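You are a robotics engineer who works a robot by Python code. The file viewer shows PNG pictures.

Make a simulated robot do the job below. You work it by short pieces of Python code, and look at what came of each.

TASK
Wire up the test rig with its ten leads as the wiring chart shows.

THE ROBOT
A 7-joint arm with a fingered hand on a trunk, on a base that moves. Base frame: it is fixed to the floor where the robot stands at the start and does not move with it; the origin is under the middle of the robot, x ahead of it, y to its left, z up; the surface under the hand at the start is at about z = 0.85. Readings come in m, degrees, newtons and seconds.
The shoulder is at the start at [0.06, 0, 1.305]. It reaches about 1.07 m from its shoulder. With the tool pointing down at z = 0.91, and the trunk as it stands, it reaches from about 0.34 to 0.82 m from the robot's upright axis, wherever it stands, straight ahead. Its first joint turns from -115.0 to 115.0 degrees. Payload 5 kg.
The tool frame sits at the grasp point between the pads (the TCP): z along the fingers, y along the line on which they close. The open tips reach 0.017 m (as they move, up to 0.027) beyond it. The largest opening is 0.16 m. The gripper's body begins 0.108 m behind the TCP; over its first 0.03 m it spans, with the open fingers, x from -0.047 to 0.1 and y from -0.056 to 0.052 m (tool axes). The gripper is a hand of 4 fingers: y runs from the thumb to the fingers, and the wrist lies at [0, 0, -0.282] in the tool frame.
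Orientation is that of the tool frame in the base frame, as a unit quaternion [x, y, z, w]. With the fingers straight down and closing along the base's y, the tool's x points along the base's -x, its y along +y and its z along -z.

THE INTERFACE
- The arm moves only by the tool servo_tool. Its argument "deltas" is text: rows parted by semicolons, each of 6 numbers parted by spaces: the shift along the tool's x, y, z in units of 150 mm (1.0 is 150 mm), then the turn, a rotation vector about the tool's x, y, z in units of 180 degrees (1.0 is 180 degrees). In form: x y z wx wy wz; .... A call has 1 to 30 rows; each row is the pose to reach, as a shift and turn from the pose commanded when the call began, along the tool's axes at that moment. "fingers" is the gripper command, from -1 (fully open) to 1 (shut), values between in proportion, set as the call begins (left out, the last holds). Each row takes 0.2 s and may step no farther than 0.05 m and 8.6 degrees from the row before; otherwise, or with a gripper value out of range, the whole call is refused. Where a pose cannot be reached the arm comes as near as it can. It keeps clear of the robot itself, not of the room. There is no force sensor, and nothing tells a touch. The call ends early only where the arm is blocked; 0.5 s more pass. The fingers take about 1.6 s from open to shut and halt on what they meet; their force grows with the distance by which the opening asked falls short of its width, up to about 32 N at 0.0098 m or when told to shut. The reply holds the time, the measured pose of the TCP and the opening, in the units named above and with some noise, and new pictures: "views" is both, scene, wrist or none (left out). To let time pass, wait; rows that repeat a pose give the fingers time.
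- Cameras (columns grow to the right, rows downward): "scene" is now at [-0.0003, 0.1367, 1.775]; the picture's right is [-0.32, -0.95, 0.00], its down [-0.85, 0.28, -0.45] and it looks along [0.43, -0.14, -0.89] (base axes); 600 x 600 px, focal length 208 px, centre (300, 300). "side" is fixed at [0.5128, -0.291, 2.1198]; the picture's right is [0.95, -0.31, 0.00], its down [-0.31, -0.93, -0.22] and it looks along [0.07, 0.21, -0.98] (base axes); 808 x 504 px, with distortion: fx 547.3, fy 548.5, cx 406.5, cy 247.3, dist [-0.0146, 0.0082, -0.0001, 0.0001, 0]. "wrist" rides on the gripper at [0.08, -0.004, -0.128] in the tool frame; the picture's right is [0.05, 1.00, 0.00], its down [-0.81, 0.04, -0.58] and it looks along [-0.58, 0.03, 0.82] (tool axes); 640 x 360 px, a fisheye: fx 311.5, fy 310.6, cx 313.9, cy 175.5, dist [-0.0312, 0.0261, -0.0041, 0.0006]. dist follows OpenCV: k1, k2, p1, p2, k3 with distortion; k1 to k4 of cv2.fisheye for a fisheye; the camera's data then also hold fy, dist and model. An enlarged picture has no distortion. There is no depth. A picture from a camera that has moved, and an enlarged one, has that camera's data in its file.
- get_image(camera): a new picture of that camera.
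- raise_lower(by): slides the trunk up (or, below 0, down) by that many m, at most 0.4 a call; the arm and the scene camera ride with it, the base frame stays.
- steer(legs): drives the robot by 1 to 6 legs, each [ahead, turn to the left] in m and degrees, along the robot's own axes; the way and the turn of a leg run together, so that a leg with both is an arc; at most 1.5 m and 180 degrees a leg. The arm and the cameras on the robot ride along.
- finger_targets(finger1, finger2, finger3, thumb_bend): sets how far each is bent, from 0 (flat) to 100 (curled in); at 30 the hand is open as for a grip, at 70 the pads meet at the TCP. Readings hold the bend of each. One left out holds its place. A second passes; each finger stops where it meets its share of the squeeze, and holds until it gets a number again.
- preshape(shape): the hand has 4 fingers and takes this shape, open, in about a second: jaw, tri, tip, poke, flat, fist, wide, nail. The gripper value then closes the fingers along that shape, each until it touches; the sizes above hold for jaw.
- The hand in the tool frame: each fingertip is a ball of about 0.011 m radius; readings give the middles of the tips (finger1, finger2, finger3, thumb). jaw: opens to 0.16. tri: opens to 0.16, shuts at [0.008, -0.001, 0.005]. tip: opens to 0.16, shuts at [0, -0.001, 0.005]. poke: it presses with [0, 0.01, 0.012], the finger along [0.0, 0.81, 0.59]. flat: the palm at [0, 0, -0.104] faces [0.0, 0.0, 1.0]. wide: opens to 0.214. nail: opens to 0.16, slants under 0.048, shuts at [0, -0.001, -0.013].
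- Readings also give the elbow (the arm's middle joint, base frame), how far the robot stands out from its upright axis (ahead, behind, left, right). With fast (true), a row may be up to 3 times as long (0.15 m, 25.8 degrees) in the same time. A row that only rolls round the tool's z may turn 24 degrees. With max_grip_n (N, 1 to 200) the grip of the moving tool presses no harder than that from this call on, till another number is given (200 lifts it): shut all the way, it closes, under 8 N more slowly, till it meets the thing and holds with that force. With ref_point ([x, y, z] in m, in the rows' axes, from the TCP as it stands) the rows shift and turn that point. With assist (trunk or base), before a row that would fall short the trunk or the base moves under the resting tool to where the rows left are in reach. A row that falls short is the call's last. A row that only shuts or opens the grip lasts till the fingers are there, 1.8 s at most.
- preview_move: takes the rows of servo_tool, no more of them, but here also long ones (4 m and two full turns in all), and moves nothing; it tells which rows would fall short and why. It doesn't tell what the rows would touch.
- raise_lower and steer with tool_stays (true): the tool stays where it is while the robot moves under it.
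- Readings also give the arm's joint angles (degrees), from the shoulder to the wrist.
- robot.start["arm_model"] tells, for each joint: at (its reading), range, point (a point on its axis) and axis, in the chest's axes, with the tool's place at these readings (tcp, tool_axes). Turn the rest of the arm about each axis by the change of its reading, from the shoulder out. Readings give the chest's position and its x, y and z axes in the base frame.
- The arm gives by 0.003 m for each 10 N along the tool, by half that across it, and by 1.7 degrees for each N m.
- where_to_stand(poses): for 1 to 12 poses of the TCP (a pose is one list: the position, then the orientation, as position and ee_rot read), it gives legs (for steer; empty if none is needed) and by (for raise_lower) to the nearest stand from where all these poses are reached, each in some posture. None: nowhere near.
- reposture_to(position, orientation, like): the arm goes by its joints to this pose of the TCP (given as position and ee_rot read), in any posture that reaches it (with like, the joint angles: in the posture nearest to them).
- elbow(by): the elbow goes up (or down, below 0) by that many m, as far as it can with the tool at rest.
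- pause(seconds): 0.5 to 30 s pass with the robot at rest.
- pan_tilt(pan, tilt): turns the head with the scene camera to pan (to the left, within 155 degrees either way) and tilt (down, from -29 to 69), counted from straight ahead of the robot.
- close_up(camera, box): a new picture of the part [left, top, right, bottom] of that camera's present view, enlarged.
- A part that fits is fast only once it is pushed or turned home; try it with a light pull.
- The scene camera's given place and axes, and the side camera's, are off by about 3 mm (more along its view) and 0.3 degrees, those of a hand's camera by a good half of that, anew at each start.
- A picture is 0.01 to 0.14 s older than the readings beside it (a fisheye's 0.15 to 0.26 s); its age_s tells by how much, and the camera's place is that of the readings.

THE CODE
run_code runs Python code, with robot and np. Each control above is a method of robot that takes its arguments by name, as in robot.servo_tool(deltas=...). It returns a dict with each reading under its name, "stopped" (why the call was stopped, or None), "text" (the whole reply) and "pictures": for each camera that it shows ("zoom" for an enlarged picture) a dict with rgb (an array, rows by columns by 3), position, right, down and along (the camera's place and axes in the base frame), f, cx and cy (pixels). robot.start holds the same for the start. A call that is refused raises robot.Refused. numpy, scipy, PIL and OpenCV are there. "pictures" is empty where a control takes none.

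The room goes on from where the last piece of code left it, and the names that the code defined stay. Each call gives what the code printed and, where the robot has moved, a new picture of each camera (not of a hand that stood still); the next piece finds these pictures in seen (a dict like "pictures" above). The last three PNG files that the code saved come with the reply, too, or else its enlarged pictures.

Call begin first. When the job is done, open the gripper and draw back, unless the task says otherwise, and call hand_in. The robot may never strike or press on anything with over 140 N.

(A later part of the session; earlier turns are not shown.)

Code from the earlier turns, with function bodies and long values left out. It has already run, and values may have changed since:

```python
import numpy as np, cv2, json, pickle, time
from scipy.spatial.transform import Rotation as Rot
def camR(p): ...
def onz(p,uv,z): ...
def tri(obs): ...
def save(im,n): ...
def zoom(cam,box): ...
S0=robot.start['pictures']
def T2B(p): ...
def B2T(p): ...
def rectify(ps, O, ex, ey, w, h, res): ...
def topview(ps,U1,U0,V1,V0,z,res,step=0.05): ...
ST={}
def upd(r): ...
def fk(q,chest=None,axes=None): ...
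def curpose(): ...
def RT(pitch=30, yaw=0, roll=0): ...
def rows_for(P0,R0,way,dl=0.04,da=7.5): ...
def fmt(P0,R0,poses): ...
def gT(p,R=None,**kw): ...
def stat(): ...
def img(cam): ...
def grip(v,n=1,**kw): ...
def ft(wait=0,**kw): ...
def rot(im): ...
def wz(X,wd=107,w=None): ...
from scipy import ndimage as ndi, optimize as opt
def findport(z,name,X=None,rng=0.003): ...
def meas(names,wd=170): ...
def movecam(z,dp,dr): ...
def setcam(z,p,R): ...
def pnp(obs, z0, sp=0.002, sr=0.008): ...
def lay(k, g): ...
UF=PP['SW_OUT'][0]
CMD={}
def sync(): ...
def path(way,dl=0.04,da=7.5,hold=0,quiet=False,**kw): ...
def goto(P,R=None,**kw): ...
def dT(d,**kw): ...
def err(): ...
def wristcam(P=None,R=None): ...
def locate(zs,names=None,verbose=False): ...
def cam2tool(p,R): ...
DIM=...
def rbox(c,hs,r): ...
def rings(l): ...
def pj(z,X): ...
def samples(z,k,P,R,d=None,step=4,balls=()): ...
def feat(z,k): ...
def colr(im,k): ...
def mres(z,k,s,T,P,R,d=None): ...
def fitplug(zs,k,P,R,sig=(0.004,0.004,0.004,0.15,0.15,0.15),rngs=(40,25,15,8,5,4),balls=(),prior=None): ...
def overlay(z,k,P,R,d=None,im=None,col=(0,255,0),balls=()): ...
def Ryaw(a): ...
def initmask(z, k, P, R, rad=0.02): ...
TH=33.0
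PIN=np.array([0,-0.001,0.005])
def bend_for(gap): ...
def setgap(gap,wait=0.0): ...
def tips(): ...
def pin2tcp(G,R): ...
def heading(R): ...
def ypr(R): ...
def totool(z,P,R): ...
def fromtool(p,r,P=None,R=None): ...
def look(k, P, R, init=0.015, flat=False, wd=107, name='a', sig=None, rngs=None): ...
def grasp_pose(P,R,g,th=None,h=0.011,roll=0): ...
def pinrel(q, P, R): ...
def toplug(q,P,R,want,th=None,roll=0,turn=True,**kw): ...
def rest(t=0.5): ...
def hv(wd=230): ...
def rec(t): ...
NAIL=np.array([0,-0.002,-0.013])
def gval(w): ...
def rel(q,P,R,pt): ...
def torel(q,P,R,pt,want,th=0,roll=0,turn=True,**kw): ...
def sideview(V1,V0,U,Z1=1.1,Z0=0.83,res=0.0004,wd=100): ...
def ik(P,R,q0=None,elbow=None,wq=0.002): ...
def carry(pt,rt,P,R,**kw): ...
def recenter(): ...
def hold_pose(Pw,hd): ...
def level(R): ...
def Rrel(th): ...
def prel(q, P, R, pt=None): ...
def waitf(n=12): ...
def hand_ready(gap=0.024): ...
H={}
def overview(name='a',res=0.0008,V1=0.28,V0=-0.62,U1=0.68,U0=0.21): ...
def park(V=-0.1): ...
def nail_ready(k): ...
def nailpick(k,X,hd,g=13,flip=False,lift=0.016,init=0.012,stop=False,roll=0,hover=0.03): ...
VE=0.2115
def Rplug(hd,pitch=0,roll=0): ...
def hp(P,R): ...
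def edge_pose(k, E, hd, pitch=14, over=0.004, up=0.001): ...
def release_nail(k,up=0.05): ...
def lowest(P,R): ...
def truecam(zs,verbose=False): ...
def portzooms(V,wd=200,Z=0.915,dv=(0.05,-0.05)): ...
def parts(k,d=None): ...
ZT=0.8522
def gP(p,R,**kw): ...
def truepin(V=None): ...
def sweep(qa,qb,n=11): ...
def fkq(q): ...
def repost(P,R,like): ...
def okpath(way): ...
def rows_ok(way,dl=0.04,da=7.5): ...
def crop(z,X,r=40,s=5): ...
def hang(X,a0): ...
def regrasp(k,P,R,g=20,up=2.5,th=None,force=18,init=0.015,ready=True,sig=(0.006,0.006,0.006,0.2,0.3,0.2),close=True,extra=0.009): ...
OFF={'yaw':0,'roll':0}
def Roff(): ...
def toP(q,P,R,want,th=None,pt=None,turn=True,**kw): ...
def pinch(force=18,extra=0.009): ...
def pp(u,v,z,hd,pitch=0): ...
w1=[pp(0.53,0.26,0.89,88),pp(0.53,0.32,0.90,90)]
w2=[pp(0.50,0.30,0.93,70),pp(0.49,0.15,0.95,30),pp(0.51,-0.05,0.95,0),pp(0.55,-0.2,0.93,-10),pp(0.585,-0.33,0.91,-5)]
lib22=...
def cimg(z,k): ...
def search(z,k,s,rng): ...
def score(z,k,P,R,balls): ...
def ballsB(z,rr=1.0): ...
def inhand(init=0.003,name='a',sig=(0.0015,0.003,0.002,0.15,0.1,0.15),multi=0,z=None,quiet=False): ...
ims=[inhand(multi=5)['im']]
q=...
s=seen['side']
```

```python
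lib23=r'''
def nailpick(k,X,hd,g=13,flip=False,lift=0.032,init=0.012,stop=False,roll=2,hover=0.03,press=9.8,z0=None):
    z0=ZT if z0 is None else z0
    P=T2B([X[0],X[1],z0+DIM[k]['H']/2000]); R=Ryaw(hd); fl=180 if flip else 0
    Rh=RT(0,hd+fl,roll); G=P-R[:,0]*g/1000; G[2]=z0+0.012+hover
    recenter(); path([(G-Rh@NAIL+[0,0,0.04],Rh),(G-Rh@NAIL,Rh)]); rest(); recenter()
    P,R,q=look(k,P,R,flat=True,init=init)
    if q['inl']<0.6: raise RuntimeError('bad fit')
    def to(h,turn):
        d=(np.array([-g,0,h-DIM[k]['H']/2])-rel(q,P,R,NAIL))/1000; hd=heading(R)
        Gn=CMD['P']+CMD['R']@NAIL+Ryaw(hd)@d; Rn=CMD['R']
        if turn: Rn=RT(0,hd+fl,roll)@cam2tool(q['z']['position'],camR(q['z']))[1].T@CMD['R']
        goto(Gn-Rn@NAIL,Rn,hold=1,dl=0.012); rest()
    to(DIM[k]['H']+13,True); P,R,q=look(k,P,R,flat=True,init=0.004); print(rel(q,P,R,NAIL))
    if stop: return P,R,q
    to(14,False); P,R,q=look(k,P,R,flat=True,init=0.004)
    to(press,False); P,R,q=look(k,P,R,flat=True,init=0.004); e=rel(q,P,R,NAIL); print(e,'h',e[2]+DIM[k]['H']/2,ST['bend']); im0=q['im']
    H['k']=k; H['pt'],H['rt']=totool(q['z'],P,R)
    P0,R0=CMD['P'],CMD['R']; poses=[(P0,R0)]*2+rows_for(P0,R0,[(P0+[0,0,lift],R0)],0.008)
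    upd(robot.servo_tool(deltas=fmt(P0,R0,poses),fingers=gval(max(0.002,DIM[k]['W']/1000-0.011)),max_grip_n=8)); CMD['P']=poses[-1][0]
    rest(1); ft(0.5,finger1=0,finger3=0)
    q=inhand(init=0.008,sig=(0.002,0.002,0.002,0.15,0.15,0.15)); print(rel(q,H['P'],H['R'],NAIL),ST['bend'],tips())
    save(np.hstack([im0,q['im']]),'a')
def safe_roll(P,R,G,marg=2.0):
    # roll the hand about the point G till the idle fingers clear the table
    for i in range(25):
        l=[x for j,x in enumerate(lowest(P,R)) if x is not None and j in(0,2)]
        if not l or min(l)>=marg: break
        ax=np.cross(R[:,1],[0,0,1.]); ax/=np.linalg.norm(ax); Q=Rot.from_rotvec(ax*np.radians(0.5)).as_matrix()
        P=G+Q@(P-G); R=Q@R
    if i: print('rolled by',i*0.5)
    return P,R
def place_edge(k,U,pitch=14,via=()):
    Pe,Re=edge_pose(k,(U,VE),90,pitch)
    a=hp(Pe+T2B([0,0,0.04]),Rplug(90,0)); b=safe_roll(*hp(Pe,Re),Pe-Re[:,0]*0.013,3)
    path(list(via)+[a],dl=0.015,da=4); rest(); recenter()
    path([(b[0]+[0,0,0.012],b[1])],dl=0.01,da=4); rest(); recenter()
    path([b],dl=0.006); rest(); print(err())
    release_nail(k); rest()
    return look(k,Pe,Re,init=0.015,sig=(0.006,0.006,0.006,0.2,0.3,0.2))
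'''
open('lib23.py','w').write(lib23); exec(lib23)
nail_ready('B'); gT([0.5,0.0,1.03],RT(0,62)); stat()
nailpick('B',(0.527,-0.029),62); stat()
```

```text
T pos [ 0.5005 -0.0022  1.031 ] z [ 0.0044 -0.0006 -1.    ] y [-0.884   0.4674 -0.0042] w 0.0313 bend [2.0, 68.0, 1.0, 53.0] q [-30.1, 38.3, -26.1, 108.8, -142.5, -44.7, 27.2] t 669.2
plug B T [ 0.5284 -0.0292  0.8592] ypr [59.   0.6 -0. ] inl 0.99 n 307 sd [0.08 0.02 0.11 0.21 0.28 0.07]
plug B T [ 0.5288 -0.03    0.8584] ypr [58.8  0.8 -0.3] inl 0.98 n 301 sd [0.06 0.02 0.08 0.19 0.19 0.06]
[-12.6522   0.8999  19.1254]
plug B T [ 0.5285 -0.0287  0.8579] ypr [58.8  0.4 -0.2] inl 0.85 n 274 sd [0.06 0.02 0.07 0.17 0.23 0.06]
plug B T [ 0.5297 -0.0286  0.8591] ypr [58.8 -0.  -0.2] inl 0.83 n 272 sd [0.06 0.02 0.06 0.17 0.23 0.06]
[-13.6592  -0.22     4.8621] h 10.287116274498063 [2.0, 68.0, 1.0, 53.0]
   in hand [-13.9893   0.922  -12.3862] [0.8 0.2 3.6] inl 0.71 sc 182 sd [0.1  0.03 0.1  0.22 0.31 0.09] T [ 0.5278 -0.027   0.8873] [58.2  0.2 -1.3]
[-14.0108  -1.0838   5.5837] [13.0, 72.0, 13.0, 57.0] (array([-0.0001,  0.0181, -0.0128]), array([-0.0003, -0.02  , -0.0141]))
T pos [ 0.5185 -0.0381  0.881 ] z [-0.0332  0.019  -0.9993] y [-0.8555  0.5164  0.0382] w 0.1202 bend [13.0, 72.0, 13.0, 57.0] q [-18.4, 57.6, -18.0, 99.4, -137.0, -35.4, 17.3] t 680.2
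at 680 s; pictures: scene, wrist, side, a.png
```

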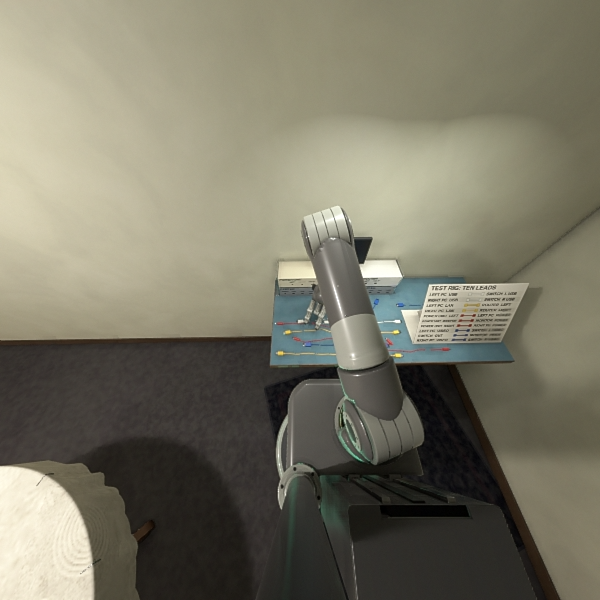

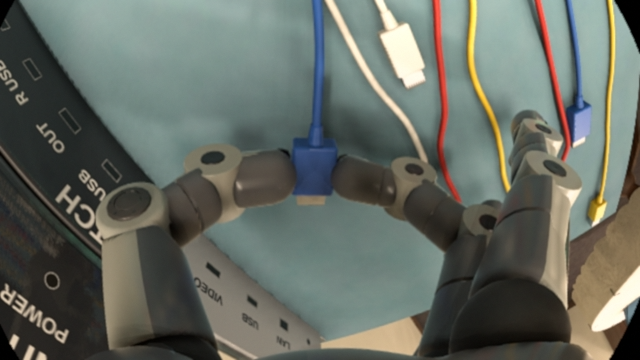

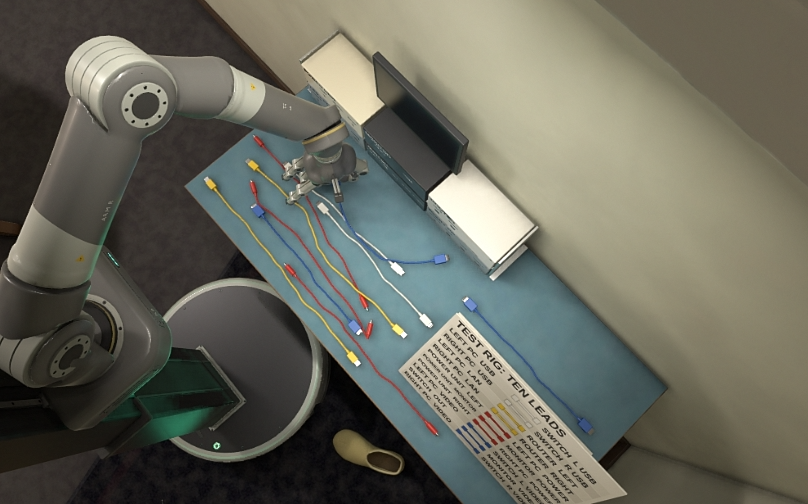

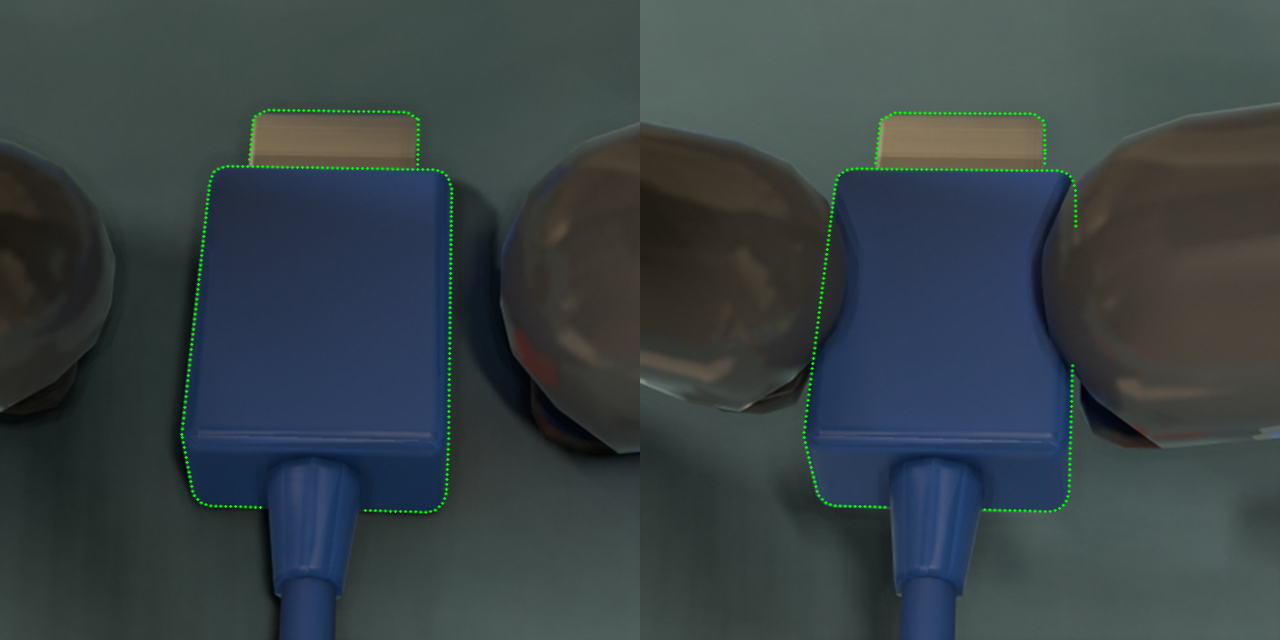

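```python
lib24=r'''
def toP(q,P,R,want,th=None,pt=None,turn=True,**kw):
    pt=PIN if pt is None else pt
    z=q['z']; Pt,Rt=cam2tool(z['position'],camR(z))
    G=CMD['P']+CMD['R']@pt+(P+R@np.array(want,float)/1000-(Pt+Rt@pt)); Rn=CMD['R']
    if turn: Rn=R@Roff()@Rrel(TH if th is None else th)@Rt.T@CMD['R']
    return goto(*safe_roll(G-Rn@pt,Rn,G,1.0),hold=1,**kw)
def pinch(force=200,extra=0.007,bias=0.0):
    k=H['k']; W=DIM[k]['W']/1000
    upd(robot.servo_tool(deltas='0 0 0 0 0 0',max_grip_n=force))
    setgap(W+0.003); b=bend_for(W-extra)
    ft(1,finger2=b+bias,thumb_bend=b-bias); waitf(); print(b,ST['bend'],tips())
    q=inhand(init=0.005,multi=2); save(np.hstack([H['im0'],q['im']]),'a')
'''
open('lib24.py','w').write(lib24); exec(lib24)
recenter()
Pp,Rp,q=place_edge('B',0.535,via=[pp(0.535,-0.02,0.93,70),pp(0.54,0.1,0.92,90)])
OFF.update(yaw=-4,roll=0)
dT([0,0,0.03]); regrasp('B',Pp,Rp,th=34,up=2,close=False); pinch(bias=0.2)
```

```text
rolled by 3.0
(array([0.2573, 0.4707, 0.725 ]), array([ 0.1552, -0.1455,  0.2666]))
plug B T [0.5356 0.2438 0.851 ] ypr [92.6 12.2 26.8] inl 0.96 n 296 sd [0.08 0.02 0.11 0.31 0.25 0.09]
hand [0.0, 62.0, 100.0, 62.0] (array([0.0001, 0.027 , 0.0072]), array([-0.0009, -0.0286,  0.0037]))
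plug B T [0.5349 0.2439 0.8498] ypr [92.3 11.5 27. ] inl 0.98 n 259 sd [0.19 0.04 0.09 0.17 0.12 0.11]
(array([-27.0699,  13.3065,  25.7213]), array([  0.5,  33.1, -27.2]))
OFF TARGET 0.0120315794199825 4.643468315459486 clock: 705.0
position: [0.3936, 0.4226, 0.8749]
ee_rot: [0.762, -0.603, -0.231, 0.053]
gripper_width: 0.144
shape: fingers
bend: [0.0, 62.0, 100.0, 62.0]
fingertips: [[0.0294, 0.1259, -0.0158], [0.0001, 0.027, 0.0072], [-0.0304, -0.0253, -0.0522], [-0.0009, -0.0286, 0.0037]]
joint angles: [-22.7, 71.1, -7.3, 68.6, -122.3, -68.6, 22.5]
elbow: [0.2828, 0.1929, 1.388]
joints allow a turn about the tool's z of: [140.0, -210.0]
trunk travel left (down, up): [-0.91, 0.08]
robot x, y, heading: [-0.0364, -0.1007, 23.2]
stands out: [0.748, 0.302, 0.345, 0.345]
chest position: [-0.0403, -0.0984, 1.3072]
chest axes: [[0.9175, 0.3977, 0.0024], [-0.3977, 0.9175, -0.0005], [-0.0024, -0.0005, 1.0]]
head pan, tilt: [0.1, 54.9]
Traceback (most recent call last):
  File "code65", line 20, in <module>
    dT([0,0,0.03]); regrasp('B',Pp,Rp,th=34,up=2,close=False); pinch(bias=0.2)
                    ~~~~~~~^^^^^^^^^^^^^^^^^^^^^^^^^^^^^^^^^^
RuntimeError: off
at 705 s; pictures: scene, wrist, side, a.png
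```

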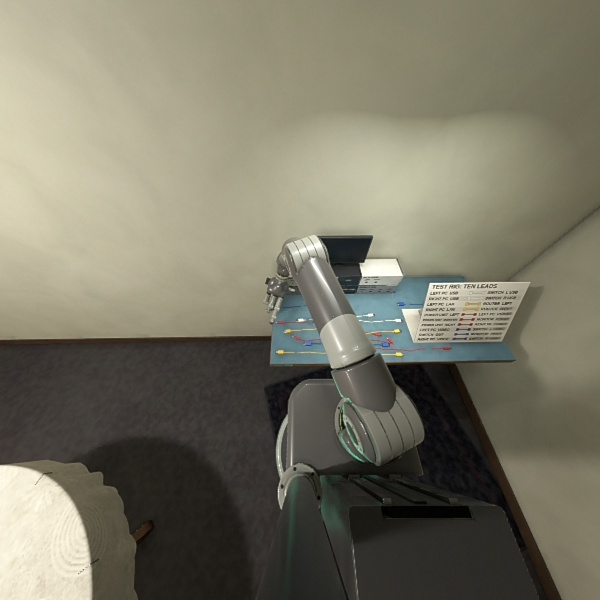

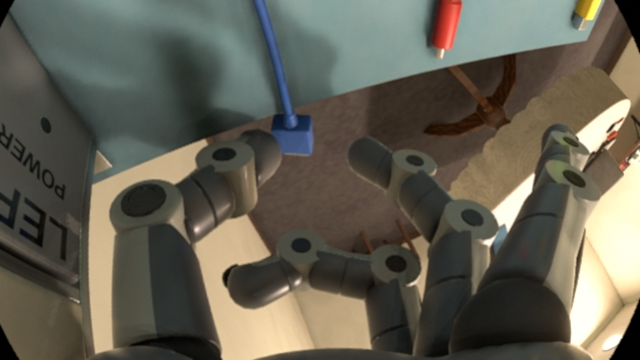

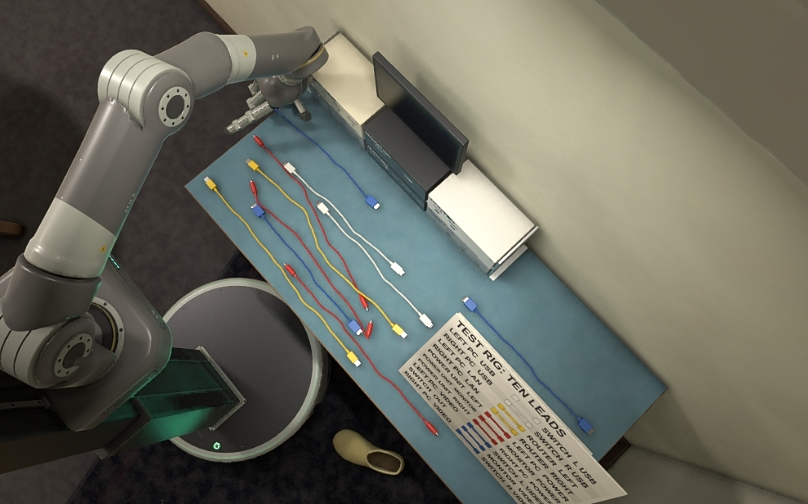

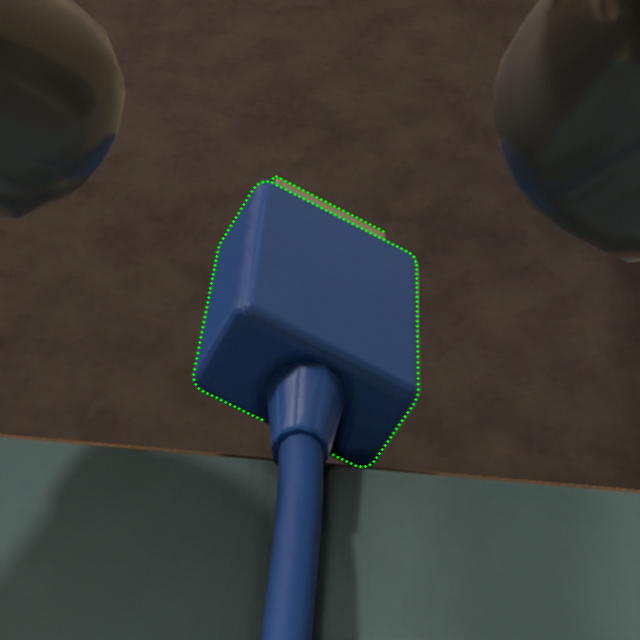

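```python
P,R=curpose(); print(err(),B2T(P))
Rn=Rplug(92,12)@Rrel(33); G=Pp+Rplug(92,12)@[-0.02,0,0]+[0,0,0.04]
goto(G-Rn@PIN+T2B([-0.005,0,0]),Rn,dl=0.01,da=4); rest(); print(err()); recenter()
dT([-0.03,0,0.06]); rest()
ps=[img('side')]; z=zoom('side',[280,20,414,140]); save(z,'a')
z0=S0['side']; 
a=cv2.resize(z0['rgb'][20:200,280:480],None,fx=3,fy=3); b=cv2.resize(ps[0]['rgb'][20:200,280:480],None,fx=3,fy=3); save(np.hstack([a,b]),'b')
```

```text
(array([-11.4096,  -2.4719,   2.9104]), array([-1.6457, -4.2651,  0.8139])) [0.5323 0.2239 0.8749]
(array([-0.2745,  0.582 ,  0.064 ]), array([-0.0829, -0.0298,  0.0478]))
at 708 s; pictures: scene, wrist, side, a.png, b.png
```

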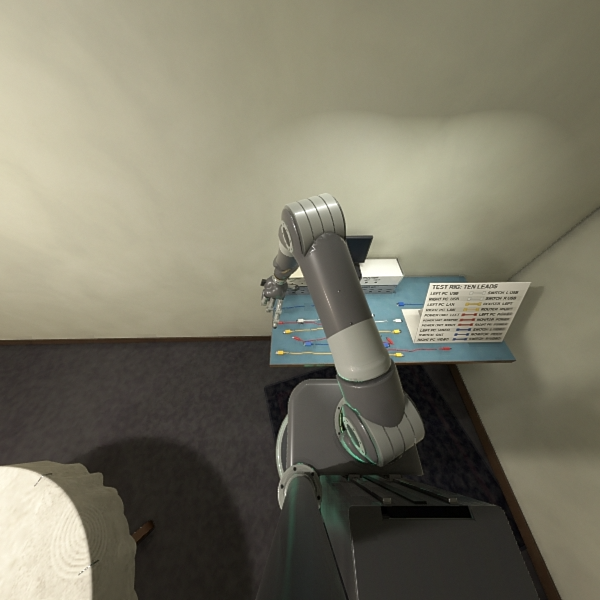

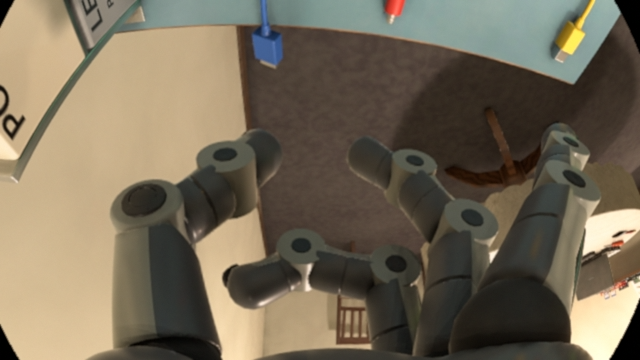

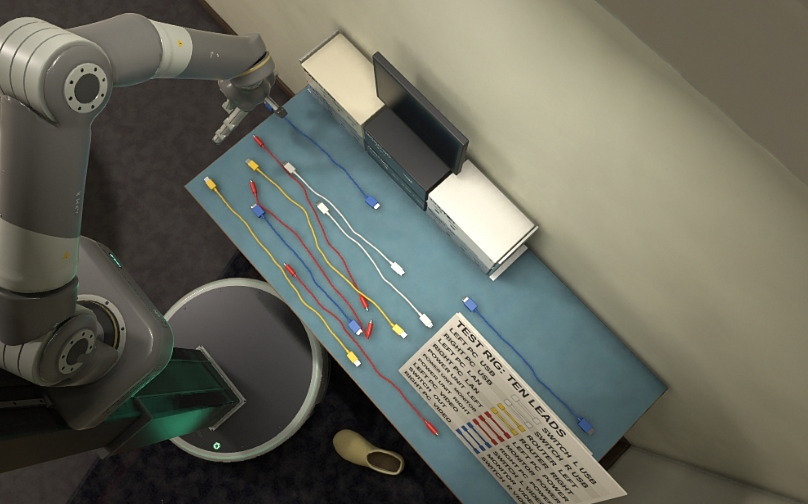

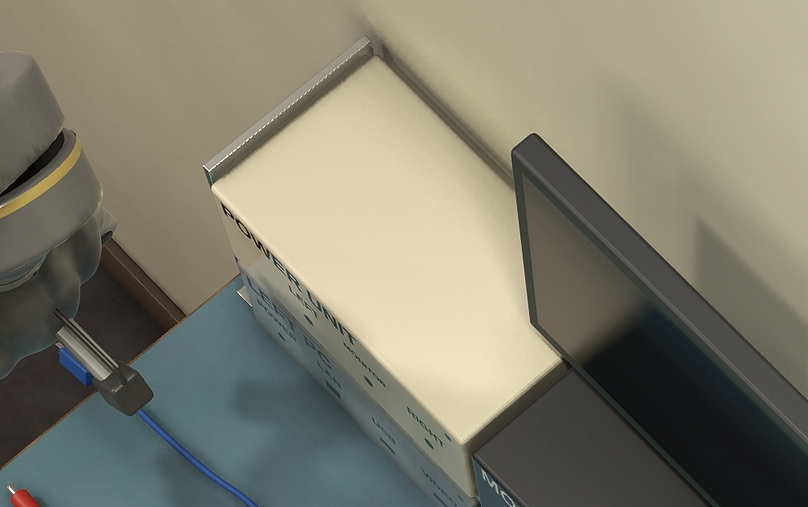

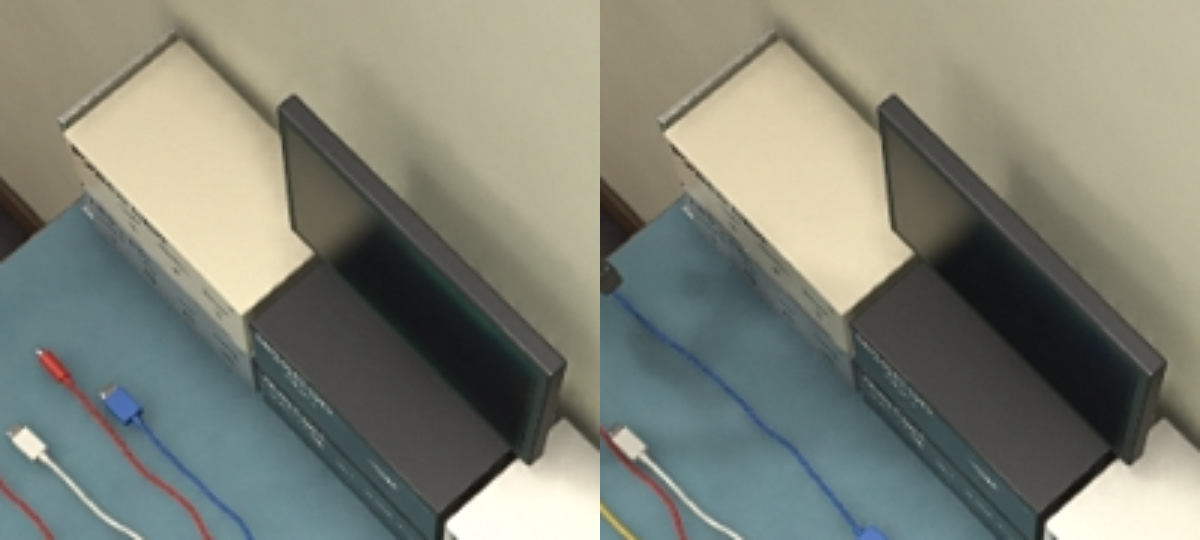

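```python
lib25=r'''
def spheres():
    f=np.array(ST['fingertips']); S=[]; nail=f[1][2]<-0.004
    def chain(name,pts,r):
        for a,b in zip(pts[:-1],pts[1:]):
            for s_ in (0,0.5): S.append((name,np.array(a)*(1-s_)+np.array(b)*s_,r))
    y=f[1][1]; chain('f2',[f[1],(0,y+0.029,-0.018),(0,0.07,-0.053),(0,0.035,-0.103)] if nail else [f[1],(0,y+0.016,-0.012),(0,0.045+0.5*(y-0.02),-0.048),(0,0.035,-0.103)],0.011)
    y=f[3][1]; chain('th',[f[3],(0,y-0.02,-0.017),(0,-0.067,-0.054),(0,-0.035,-0.105)] if nail else [f[3],(0,y-0.012,-0.015),(0,-0.058+0.4*(y+0.022),-0.05),(0,-0.035,-0.105)],0.012)
    S.append(('th',np.array([0,-0.067 if nail else -0.06,-0.052]),0.015))
    for i,x in ((0,0.03),(2,-0.03)):
        if f[i][1]>0.05: chain('f%d'%(i+1),[f[i],f[i]+[0,-0.016,-0.019],(x,0.075,-0.06),(x,0.035,-0.103)],0.011)
        else: chain('f%d'%(i+1),[f[i],(x,-0.004,-0.037),(x,0.036,-0.047),(x,0.035,-0.103)],0.0115)
    for sx in (-1,1):
        for sy in (-1,1): S.append(('palm',np.array([sx*0.02,sy*0.027-0.002,-0.135]),0.029))
    S+= [('palm',np.array([0,0,-0.17]),0.042),('link',np.array([0,0,-0.21]),0.04),('link',np.array([0,0,-0.245]),0.048),('wrist',np.array([0,0,-0.282]),0.056),('tag',np.array([-0.056,0.005,-0.14]),0.018),('cam',np.array([0.085,-0.004,-0.133]),0.018),('cam',np.array([0.058,0,-0.135]),0.012)]
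    return [s[0] for s in S],np.array([s[1] for s in S]),np.array([s[2] for s in S])
def dbox(X,lo,hi):
    d=np.maximum(np.array(lo)-X,X-np.array(hi)); return np.linalg.norm(np.maximum(d,0),axis=1)+np.minimum(d.max(1),0)
_cd=np.array([0.154,0,0.2595]);_cl=np.linalg.norm(_cd);_cd/=_cl;_cn=np.array([-_cd[2],0,_cd[0]])
def clearance(P,R,S=None):
    nm,C,r=S or spheres(); X=B2T(P+C@R.T); Y=X-[0.332,0,0.854]; Yc=np.c_[Y@_cd,X[:,1],Y@_cn]
    D={'table':dbox(X,[0.241,-0.91,ZT-0.03],[0.75,VE,ZT]),'rig':dbox(X,[UF,-0.44,ZT],[0.75,0.181,1.003]),
       'bracket':np.minimum(dbox(X,[UF,0.181,ZT],[0.75,0.19,1.018]),dbox(X,[UF,-0.45,ZT],[0.75,-0.44,1.018])),
       'monitor':dbox(X,[0.682,-0.256,1.0],[0.712,-0.004,1.19]),'wall':0.748-X[:,0],
       'chart':np.minimum(dbox(Yc,[0,-0.9,-0.005],[_cl,-0.466,0.0]),dbox(X,[0.40,-0.85,ZT],[0.525,-0.52,1.0]))}
    out=[]
    for o,d in D.items():
        d=d-r
        for n in set(nm): out.append((min(x for x,m in zip(d,nm) if m==n)*1000,n,o))
    return sorted(out)
LIM={'finger_table':-7.0,'finger':-2.5,'body':3.0}
def check(poses):
    S=spheres(); worst=[]
    for P,R in poses:
        for d,n,o in clearance(P,R,S)[:6]:
            lim=(LIM['finger_table'] if o=='table' else LIM['finger']) if n in('f1','f2','f3','th') else LIM['body']
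            if d<lim: worst.append((round(d,1),n,o))
    return sorted(worst)[:3]
_path0=path
def path(way,dl=0.04,da=7.5,hold=0,nocheck=False,**kw):
    if not nocheck:
        w=check(rows_for(CMD['P'],CMD['R'],[(np.array(P,float),R) for P,R in way],dl,da))
        if w: raise RuntimeError('would touch: %s'%w)
    return _path0(way,dl=dl,da=da,hold=hold,**kw)
def cl(P=None,R=None,n=4):
    if P is None: P,R=curpose()
    return [(round(float(d),1),a,b) for d,a,b in clearance(P,R)[:n]]
'''
open('lib25.py','w').write(lib25); exec(lib25)
print('the pose that touched:',cl(T2B([0.5437,0.2264,0.872]),Rplug(92.3,11.5,27)@Roff()@Rrel(34)))
nail_ready('B'); grip(gval(0.036)); waitf()
Rb=Rplug(92.3,11.5,10); Rn=Rb@Rrel(0); G=Pp+Rb@[-0.013,0,0.035]
goto(G-Rn@NAIL,Rn); rest(); recenter(); print(cl())
Pp,Rp,q=look('B',Pp,Rp,init=0.01)
def toN(q,P,Rb,want):
    z=q['z']; Pt,Rt=cam2tool(z['position'],camR(z)); G=CMD['P']+CMD['R']@NAIL+(P+Rb@np.array(want)/1000-(Pt+Rt@NAIL))
    return goto(G-CMD['R']@NAIL,hold=1,dl=0.01)
toN(q,Pp,Rb,[-12,0,4]); rest(); print(cl(),err())
Pp,Rp,q=look('B',Pp,Rp,init=0.004); print(prel(q,Pp,Rp,NAIL))
```

```text
the pose that touched: [(-24.0, 'palm', 'bracket'), (-19.0, 'palm', 'rig'), (0.3, 'th', 'bracket'), (1.3, 'th', 'table')]
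[(30.1, 'th', 'table'), (37.2, 'palm', 'bracket'), (37.4, 'f2', 'table'), (43.1, 'cam', 'bracket')]
plug B T [0.5344 0.2422 0.8503] ypr [92.6 12.1 26.8] inl 0.97 n 301 sd [0.06 0.03 0.09 0.25 0.22 0.09]
[(10.2, 'th', 'table'), (10.8, 'f2', 'table'), (21.6, 'f1', 'table'), (35.6, 'palm', 'bracket')] (array([ 1.1627, -0.5319, -1.2367]), array([ 0.0335,  0.0742, -0.0288]))
plug B T [0.5355 0.2444 0.8521] ypr [92.5 11.8 26.9] inl 0.94 n 309 sd [0.06 0.02 0.07 0.21 0.21 0.09]
(array([-12.9199,   1.607 ,   3.0463]), array([  0.1,   0.5, -16.9]))
at 721 s; pictures: scene, wrist, side, a.png
```

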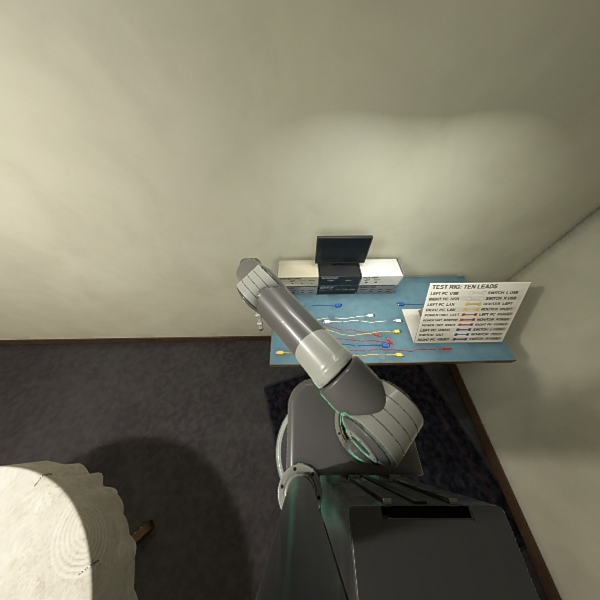

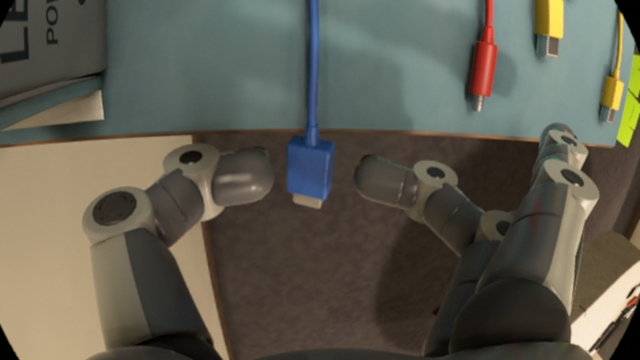

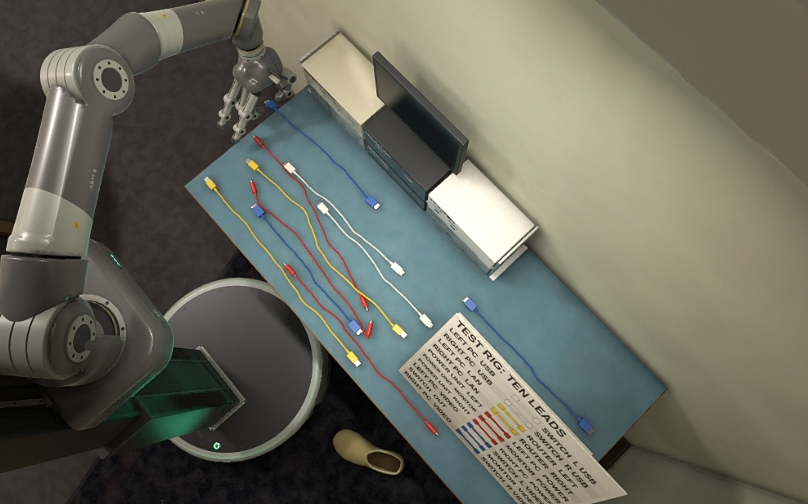

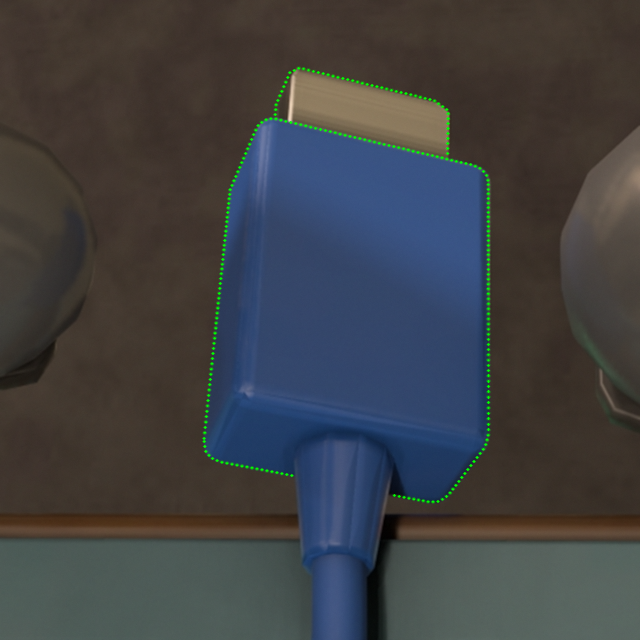

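```python
H['k']='B'; H['pt'],H['rt']=totool(q['z'],Pp,Rp)
grip(gval(0.009),n=2,max_grip_n=8); rest(1); ft(0.5,finger1=0,finger3=0)
r0=H['rt'].copy()
q=inhand(init=0.006,multi=6,sig=(0.003,0.003,0.003,0.4,0.15,0.15)); print(ST['bend'],tips())
dT([0,0,0.04],dl=0.01); recenter()
```

```text
in hand [-11.8184  -6.0676 -10.7373] [ -4.    7.8 -35.3] inl 0.73 sc 159 sd [0.07 0.04 0.07 0.19 0.14 0.1 ] T [0.5334 0.2433 0.8475] [96.8 16.3 46.5]
[14.0, 73.0, 15.0, 57.0] (array([ 0.0006,  0.0155, -0.0131]), array([-0.0004, -0.0205, -0.0138]))
at 727 s; pictures: scene, wrist, side, a.png
```

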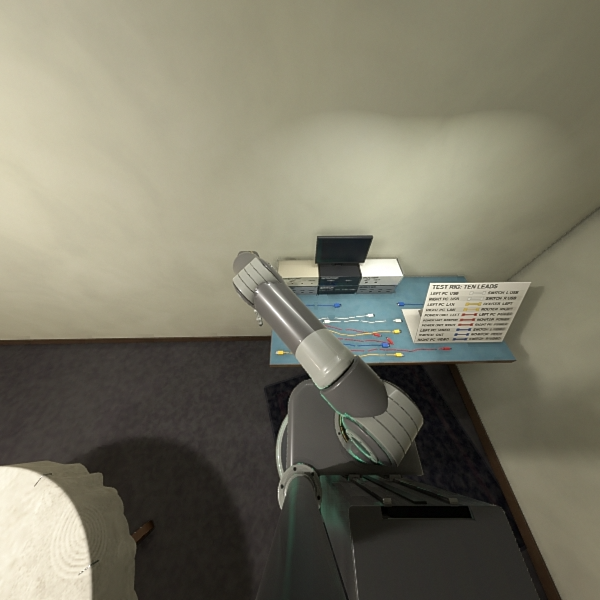

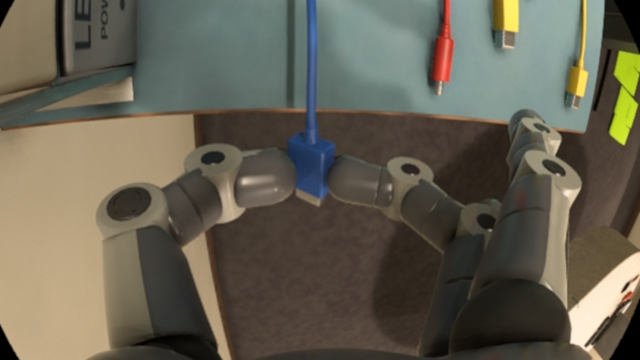

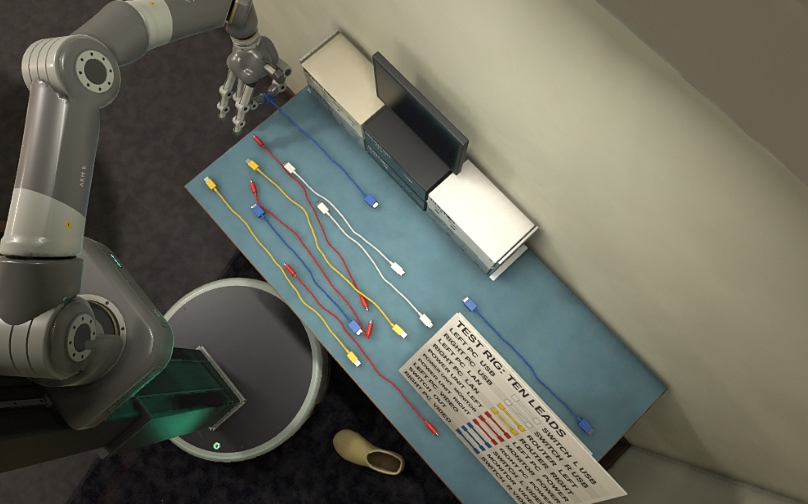

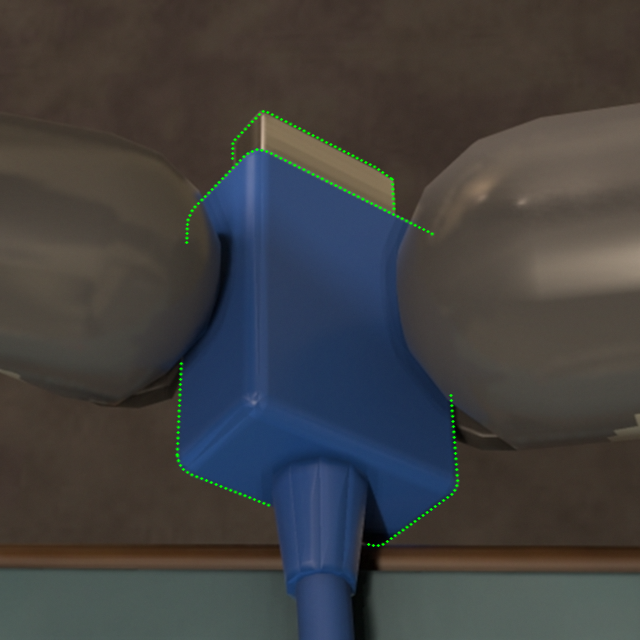

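```python
Rn=RT(0,90,1)
path([(T2B([0.53,0.22,0.89]),Rn),(T2B([0.525,0.135,0.875]),Rn)],dl=0.012,da=4); rest(); recenter()
q=inhand(); zlow=min((parts('B')[0]@H['R'].T+H['P'])[:,2])-ZT; print(zlow, lowest(*curpose()))
d=min(zlow-0.001,min(lowest(*curpose()))/1000-0.001)
dT([0,0,-d],dl=0.006); rest(); Pq=B2T(H['P'])
release_nail('B',0.03); grip(gval(0.03)); waitf()
nailpick('B',Pq[:2],92,init=0.012)
```

```text
in hand [-12.912   -5.2897 -10.4169] [ -1.7   3.7 -33.6] inl 0.87 sc 163 sd [0.07 0.05 0.06 0.21 0.15 0.13] T [0.527  0.1471 0.8825] [91.6  2.7 34.6]
0.02091892156058428 [np.float64(15.9), np.float64(24.8), np.float64(16.9), np.float64(24.4)]
plug B T [0.5226 0.143  0.8664] ypr [95.1 -0.   1.8] inl 0.10 n 30 sd [0.2  0.15 0.33 0.88 1.17 0.4 ]
Traceback (most recent call last):
  File "code69", line 8, in <module>
    nailpick('B',Pq[:2],92,init=0.012)
    ~~~~~~~~^^^^^^^^^^^^^^^^^^^^^^^^^^
RuntimeError: bad fit
at 738 s; pictures: scene, wrist, side, a.png
```

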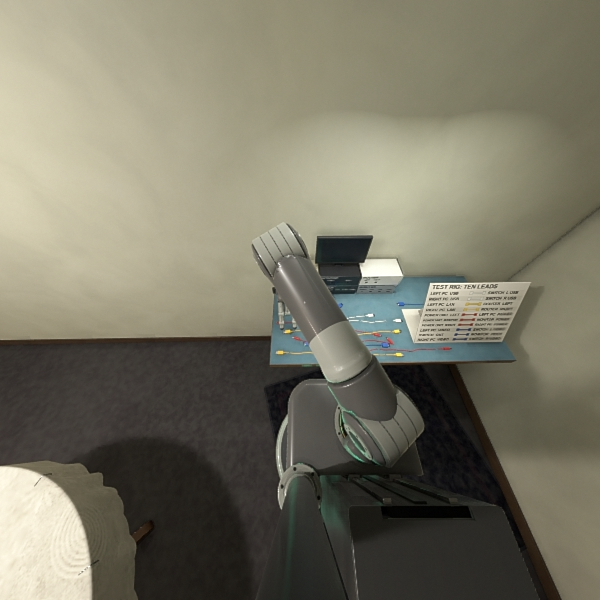

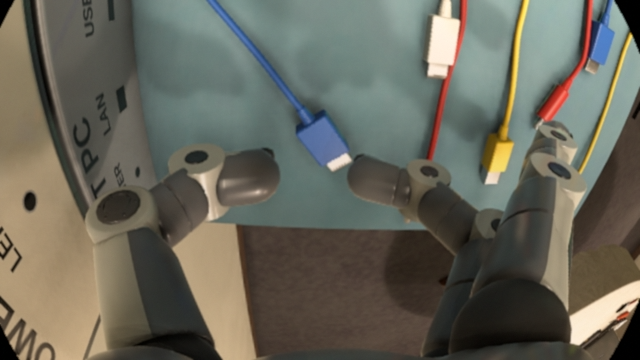

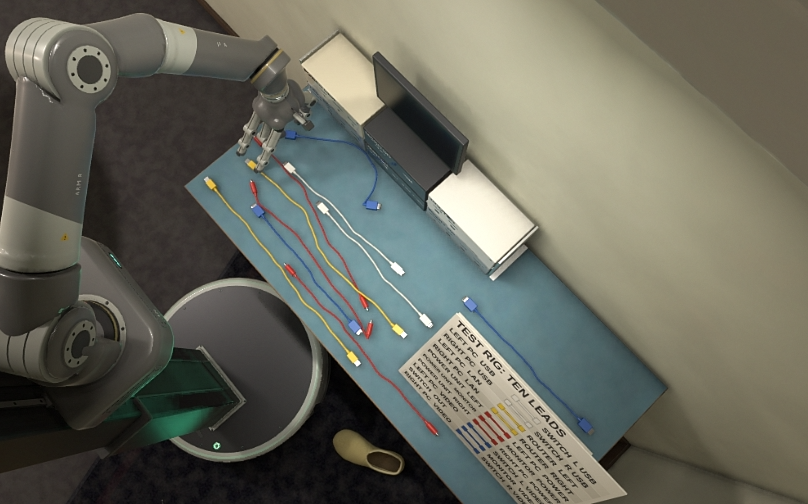

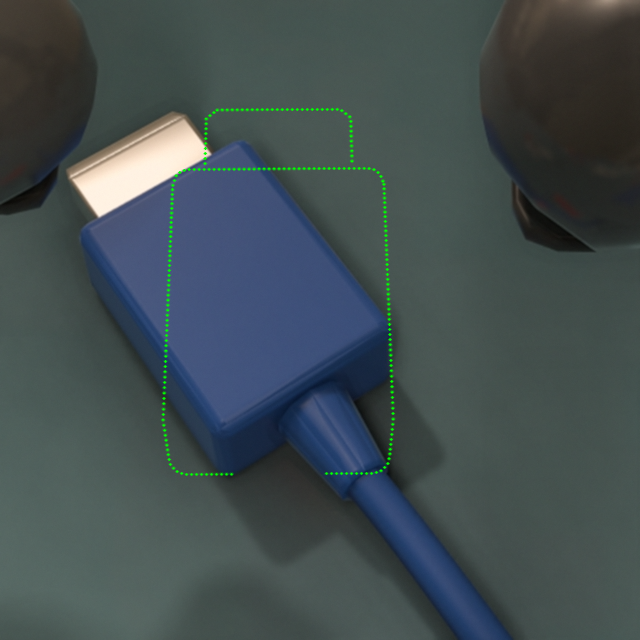

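```python
lib26=r'''
def findflat(k,X,hds,z0=None,rad=0.02,wd=140,z=None):
    z0=ZT if z0 is None else z0
    C=T2B([X[0],X[1],z0+DIM[k]['H']/2000]); z=z or wz(C,wd); best=None
    for hd in hds:
        R=Ryaw(hd); P=initmask(z,k,C+R[:,0]*DIM[k]['L']/2000,R,rad)
        P=onz(z,pj(z,P[None])[0],C[2])
        P,R,q=fitplug([z],k,P,R,sig=(0.004,0.004,0.002,0.03,0.03,0.3),rngs=(25,15,8,4)); sc=score(z,k,P,R,())
        if best is None or sc>best[0]: best=(sc,P,R,q)
    sc,P,R,q=best; q['z']=z; q['im']=rot(overlay(z,k,P,R)); save(q['im'],'a')
    print('found',k,B2T(P),ypr(R).round(1),'inl %.2f'%q['inl']); return P,R,q
def edge_pose(k,E,hd,pitch=9,inside=0.003):
    R=Rplug(hd,pitch); return T2B([E[0],E[1],ZT])+R@[DIM[k]['L']/1000-inside,0,DIM[k]['H']/2000+0.0005],R
def place_edge(k,U,pitch=9,via=(),inside=0.003):
    Pe,Re=edge_pose(k,(U,VE),90,pitch,inside)
    a=hp(Pe+T2B([0,-0.004,0.035]),Rplug(90,0)); b=safe_roll(*hp(Pe,Re),Pe-Re[:,0]*0.013,2)
    path(list(via)+[a],dl=0.015,da=4); rest(); recenter()
    path([(b[0]+[0,0,0.008],b[1])],dl=0.01,da=4); rest(); recenter()
    ve=findedge(U); print('edge',ve)
    path([(b[0]+T2B([0,ve-VE,0]),b[1])],dl=0.004); rest(); print(err())
    release_nail(k); rest()
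    return look(k,Pe,Re,init=0.015,sig=(0.006,0.006,0.006,0.2,0.3,0.2))
def findedge(U):
    z=wz(T2B([U,VE,ZT]),160); out=[]
    for u in (U-0.03,U+0.03):
        im=rectify([z],T2B([u+0.003,VE+0.008,ZT]),T2B([0,-1,0]),T2B([-1,0,0]),0.016,0.006,0.0001).astype(float).mean(0)
        t=(im[:,2]-im[:,0])/(im.sum(1)+1); i=np.argmax(ndi.gaussian_filter1d(t,2,order=1)); out.append(VE+0.008-i*0.0001)
    v=np.mean(out)+EB
    return v if abs(out[0]-out[1])<0.0015 and abs(v-VE)<0.004 else VE
EB=0.0
'''
open('lib26.py','w').write(lib26); exec(lib26)
Pp,Rp,q=findflat('B',B2T(H['P'])[:2]-[0.005,0.012],[110,130])
nailpick('B',B2T(Pp)[:2],heading(Rp))
recenter()
Pp,Rp,q=place_edge('B',0.52,via=[pp(0.52,0.18,0.895,100)])
z=wz(T2B([0.52,VE,ZT]),160); save(topview([z],0.56,0.48,0.25,0.19,ZT,0.00015,0.01),'b')
```

```text
found B [0.5104 0.1459 0.8577] [128.1   0.6   0.3] inl 0.93
plug B T [0.5113 0.1447 0.8577] ypr [128.1   0.7  -0.1] inl 0.92 n 285 sd [0.05 0.03 0.08 0.22 0.21 0.06]
plug B T [0.5108 0.1455 0.8583] ypr [128.    0.6  -0.2] inl 0.93 n 285 sd [0.06 0.03 0.08 0.21 0.18 0.07]
[-13.7278   0.3529  19.3177]
plug B T [0.5105 0.1458 0.8586] ypr [128.    0.6  -0.2] inl 0.88 n 283 sd [0.06 0.02 0.07 0.18 0.21 0.06]
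plug B T [0.5115 0.1462 0.8591] ypr [128.    0.5  -0.3] inl 0.84 n 278 sd [0.05 0.02 0.06 0.18 0.2  0.06]
[-12.9849   0.1412   4.6922] h 10.11720183442398 [2.0, 68.0, 2.0, 53.0]
   in hand [-13.0639   1.1556 -11.9248] [-0.8  0.7  3.9] inl 0.79 sc 170 sd [0.07 0.04 0.08 0.18 0.17 0.08] T [0.5091 0.145  0.8875] [129.    0.7  -1.8]
[-13.2483  -0.8639   6.1495] [15.0, 72.0, 16.0, 57.0] (array([-0.0005,  0.0181, -0.0124]), array([ 0.0001, -0.0198, -0.0142]))
rolled by 2.0
edge 0.21100000000000002
(array([-2.0204,  0.5809, -0.9471]), array([-0.249 , -0.0707,  0.0456]))
plug B T [0.5195 0.235  0.8545] ypr [90.3  6.3  1.4] inl 0.89 n 278 sd [0.1  0.02 0.15 0.21 0.34 0.09]
at 763 s; pictures: scene, wrist, side, a.png, b.png
```

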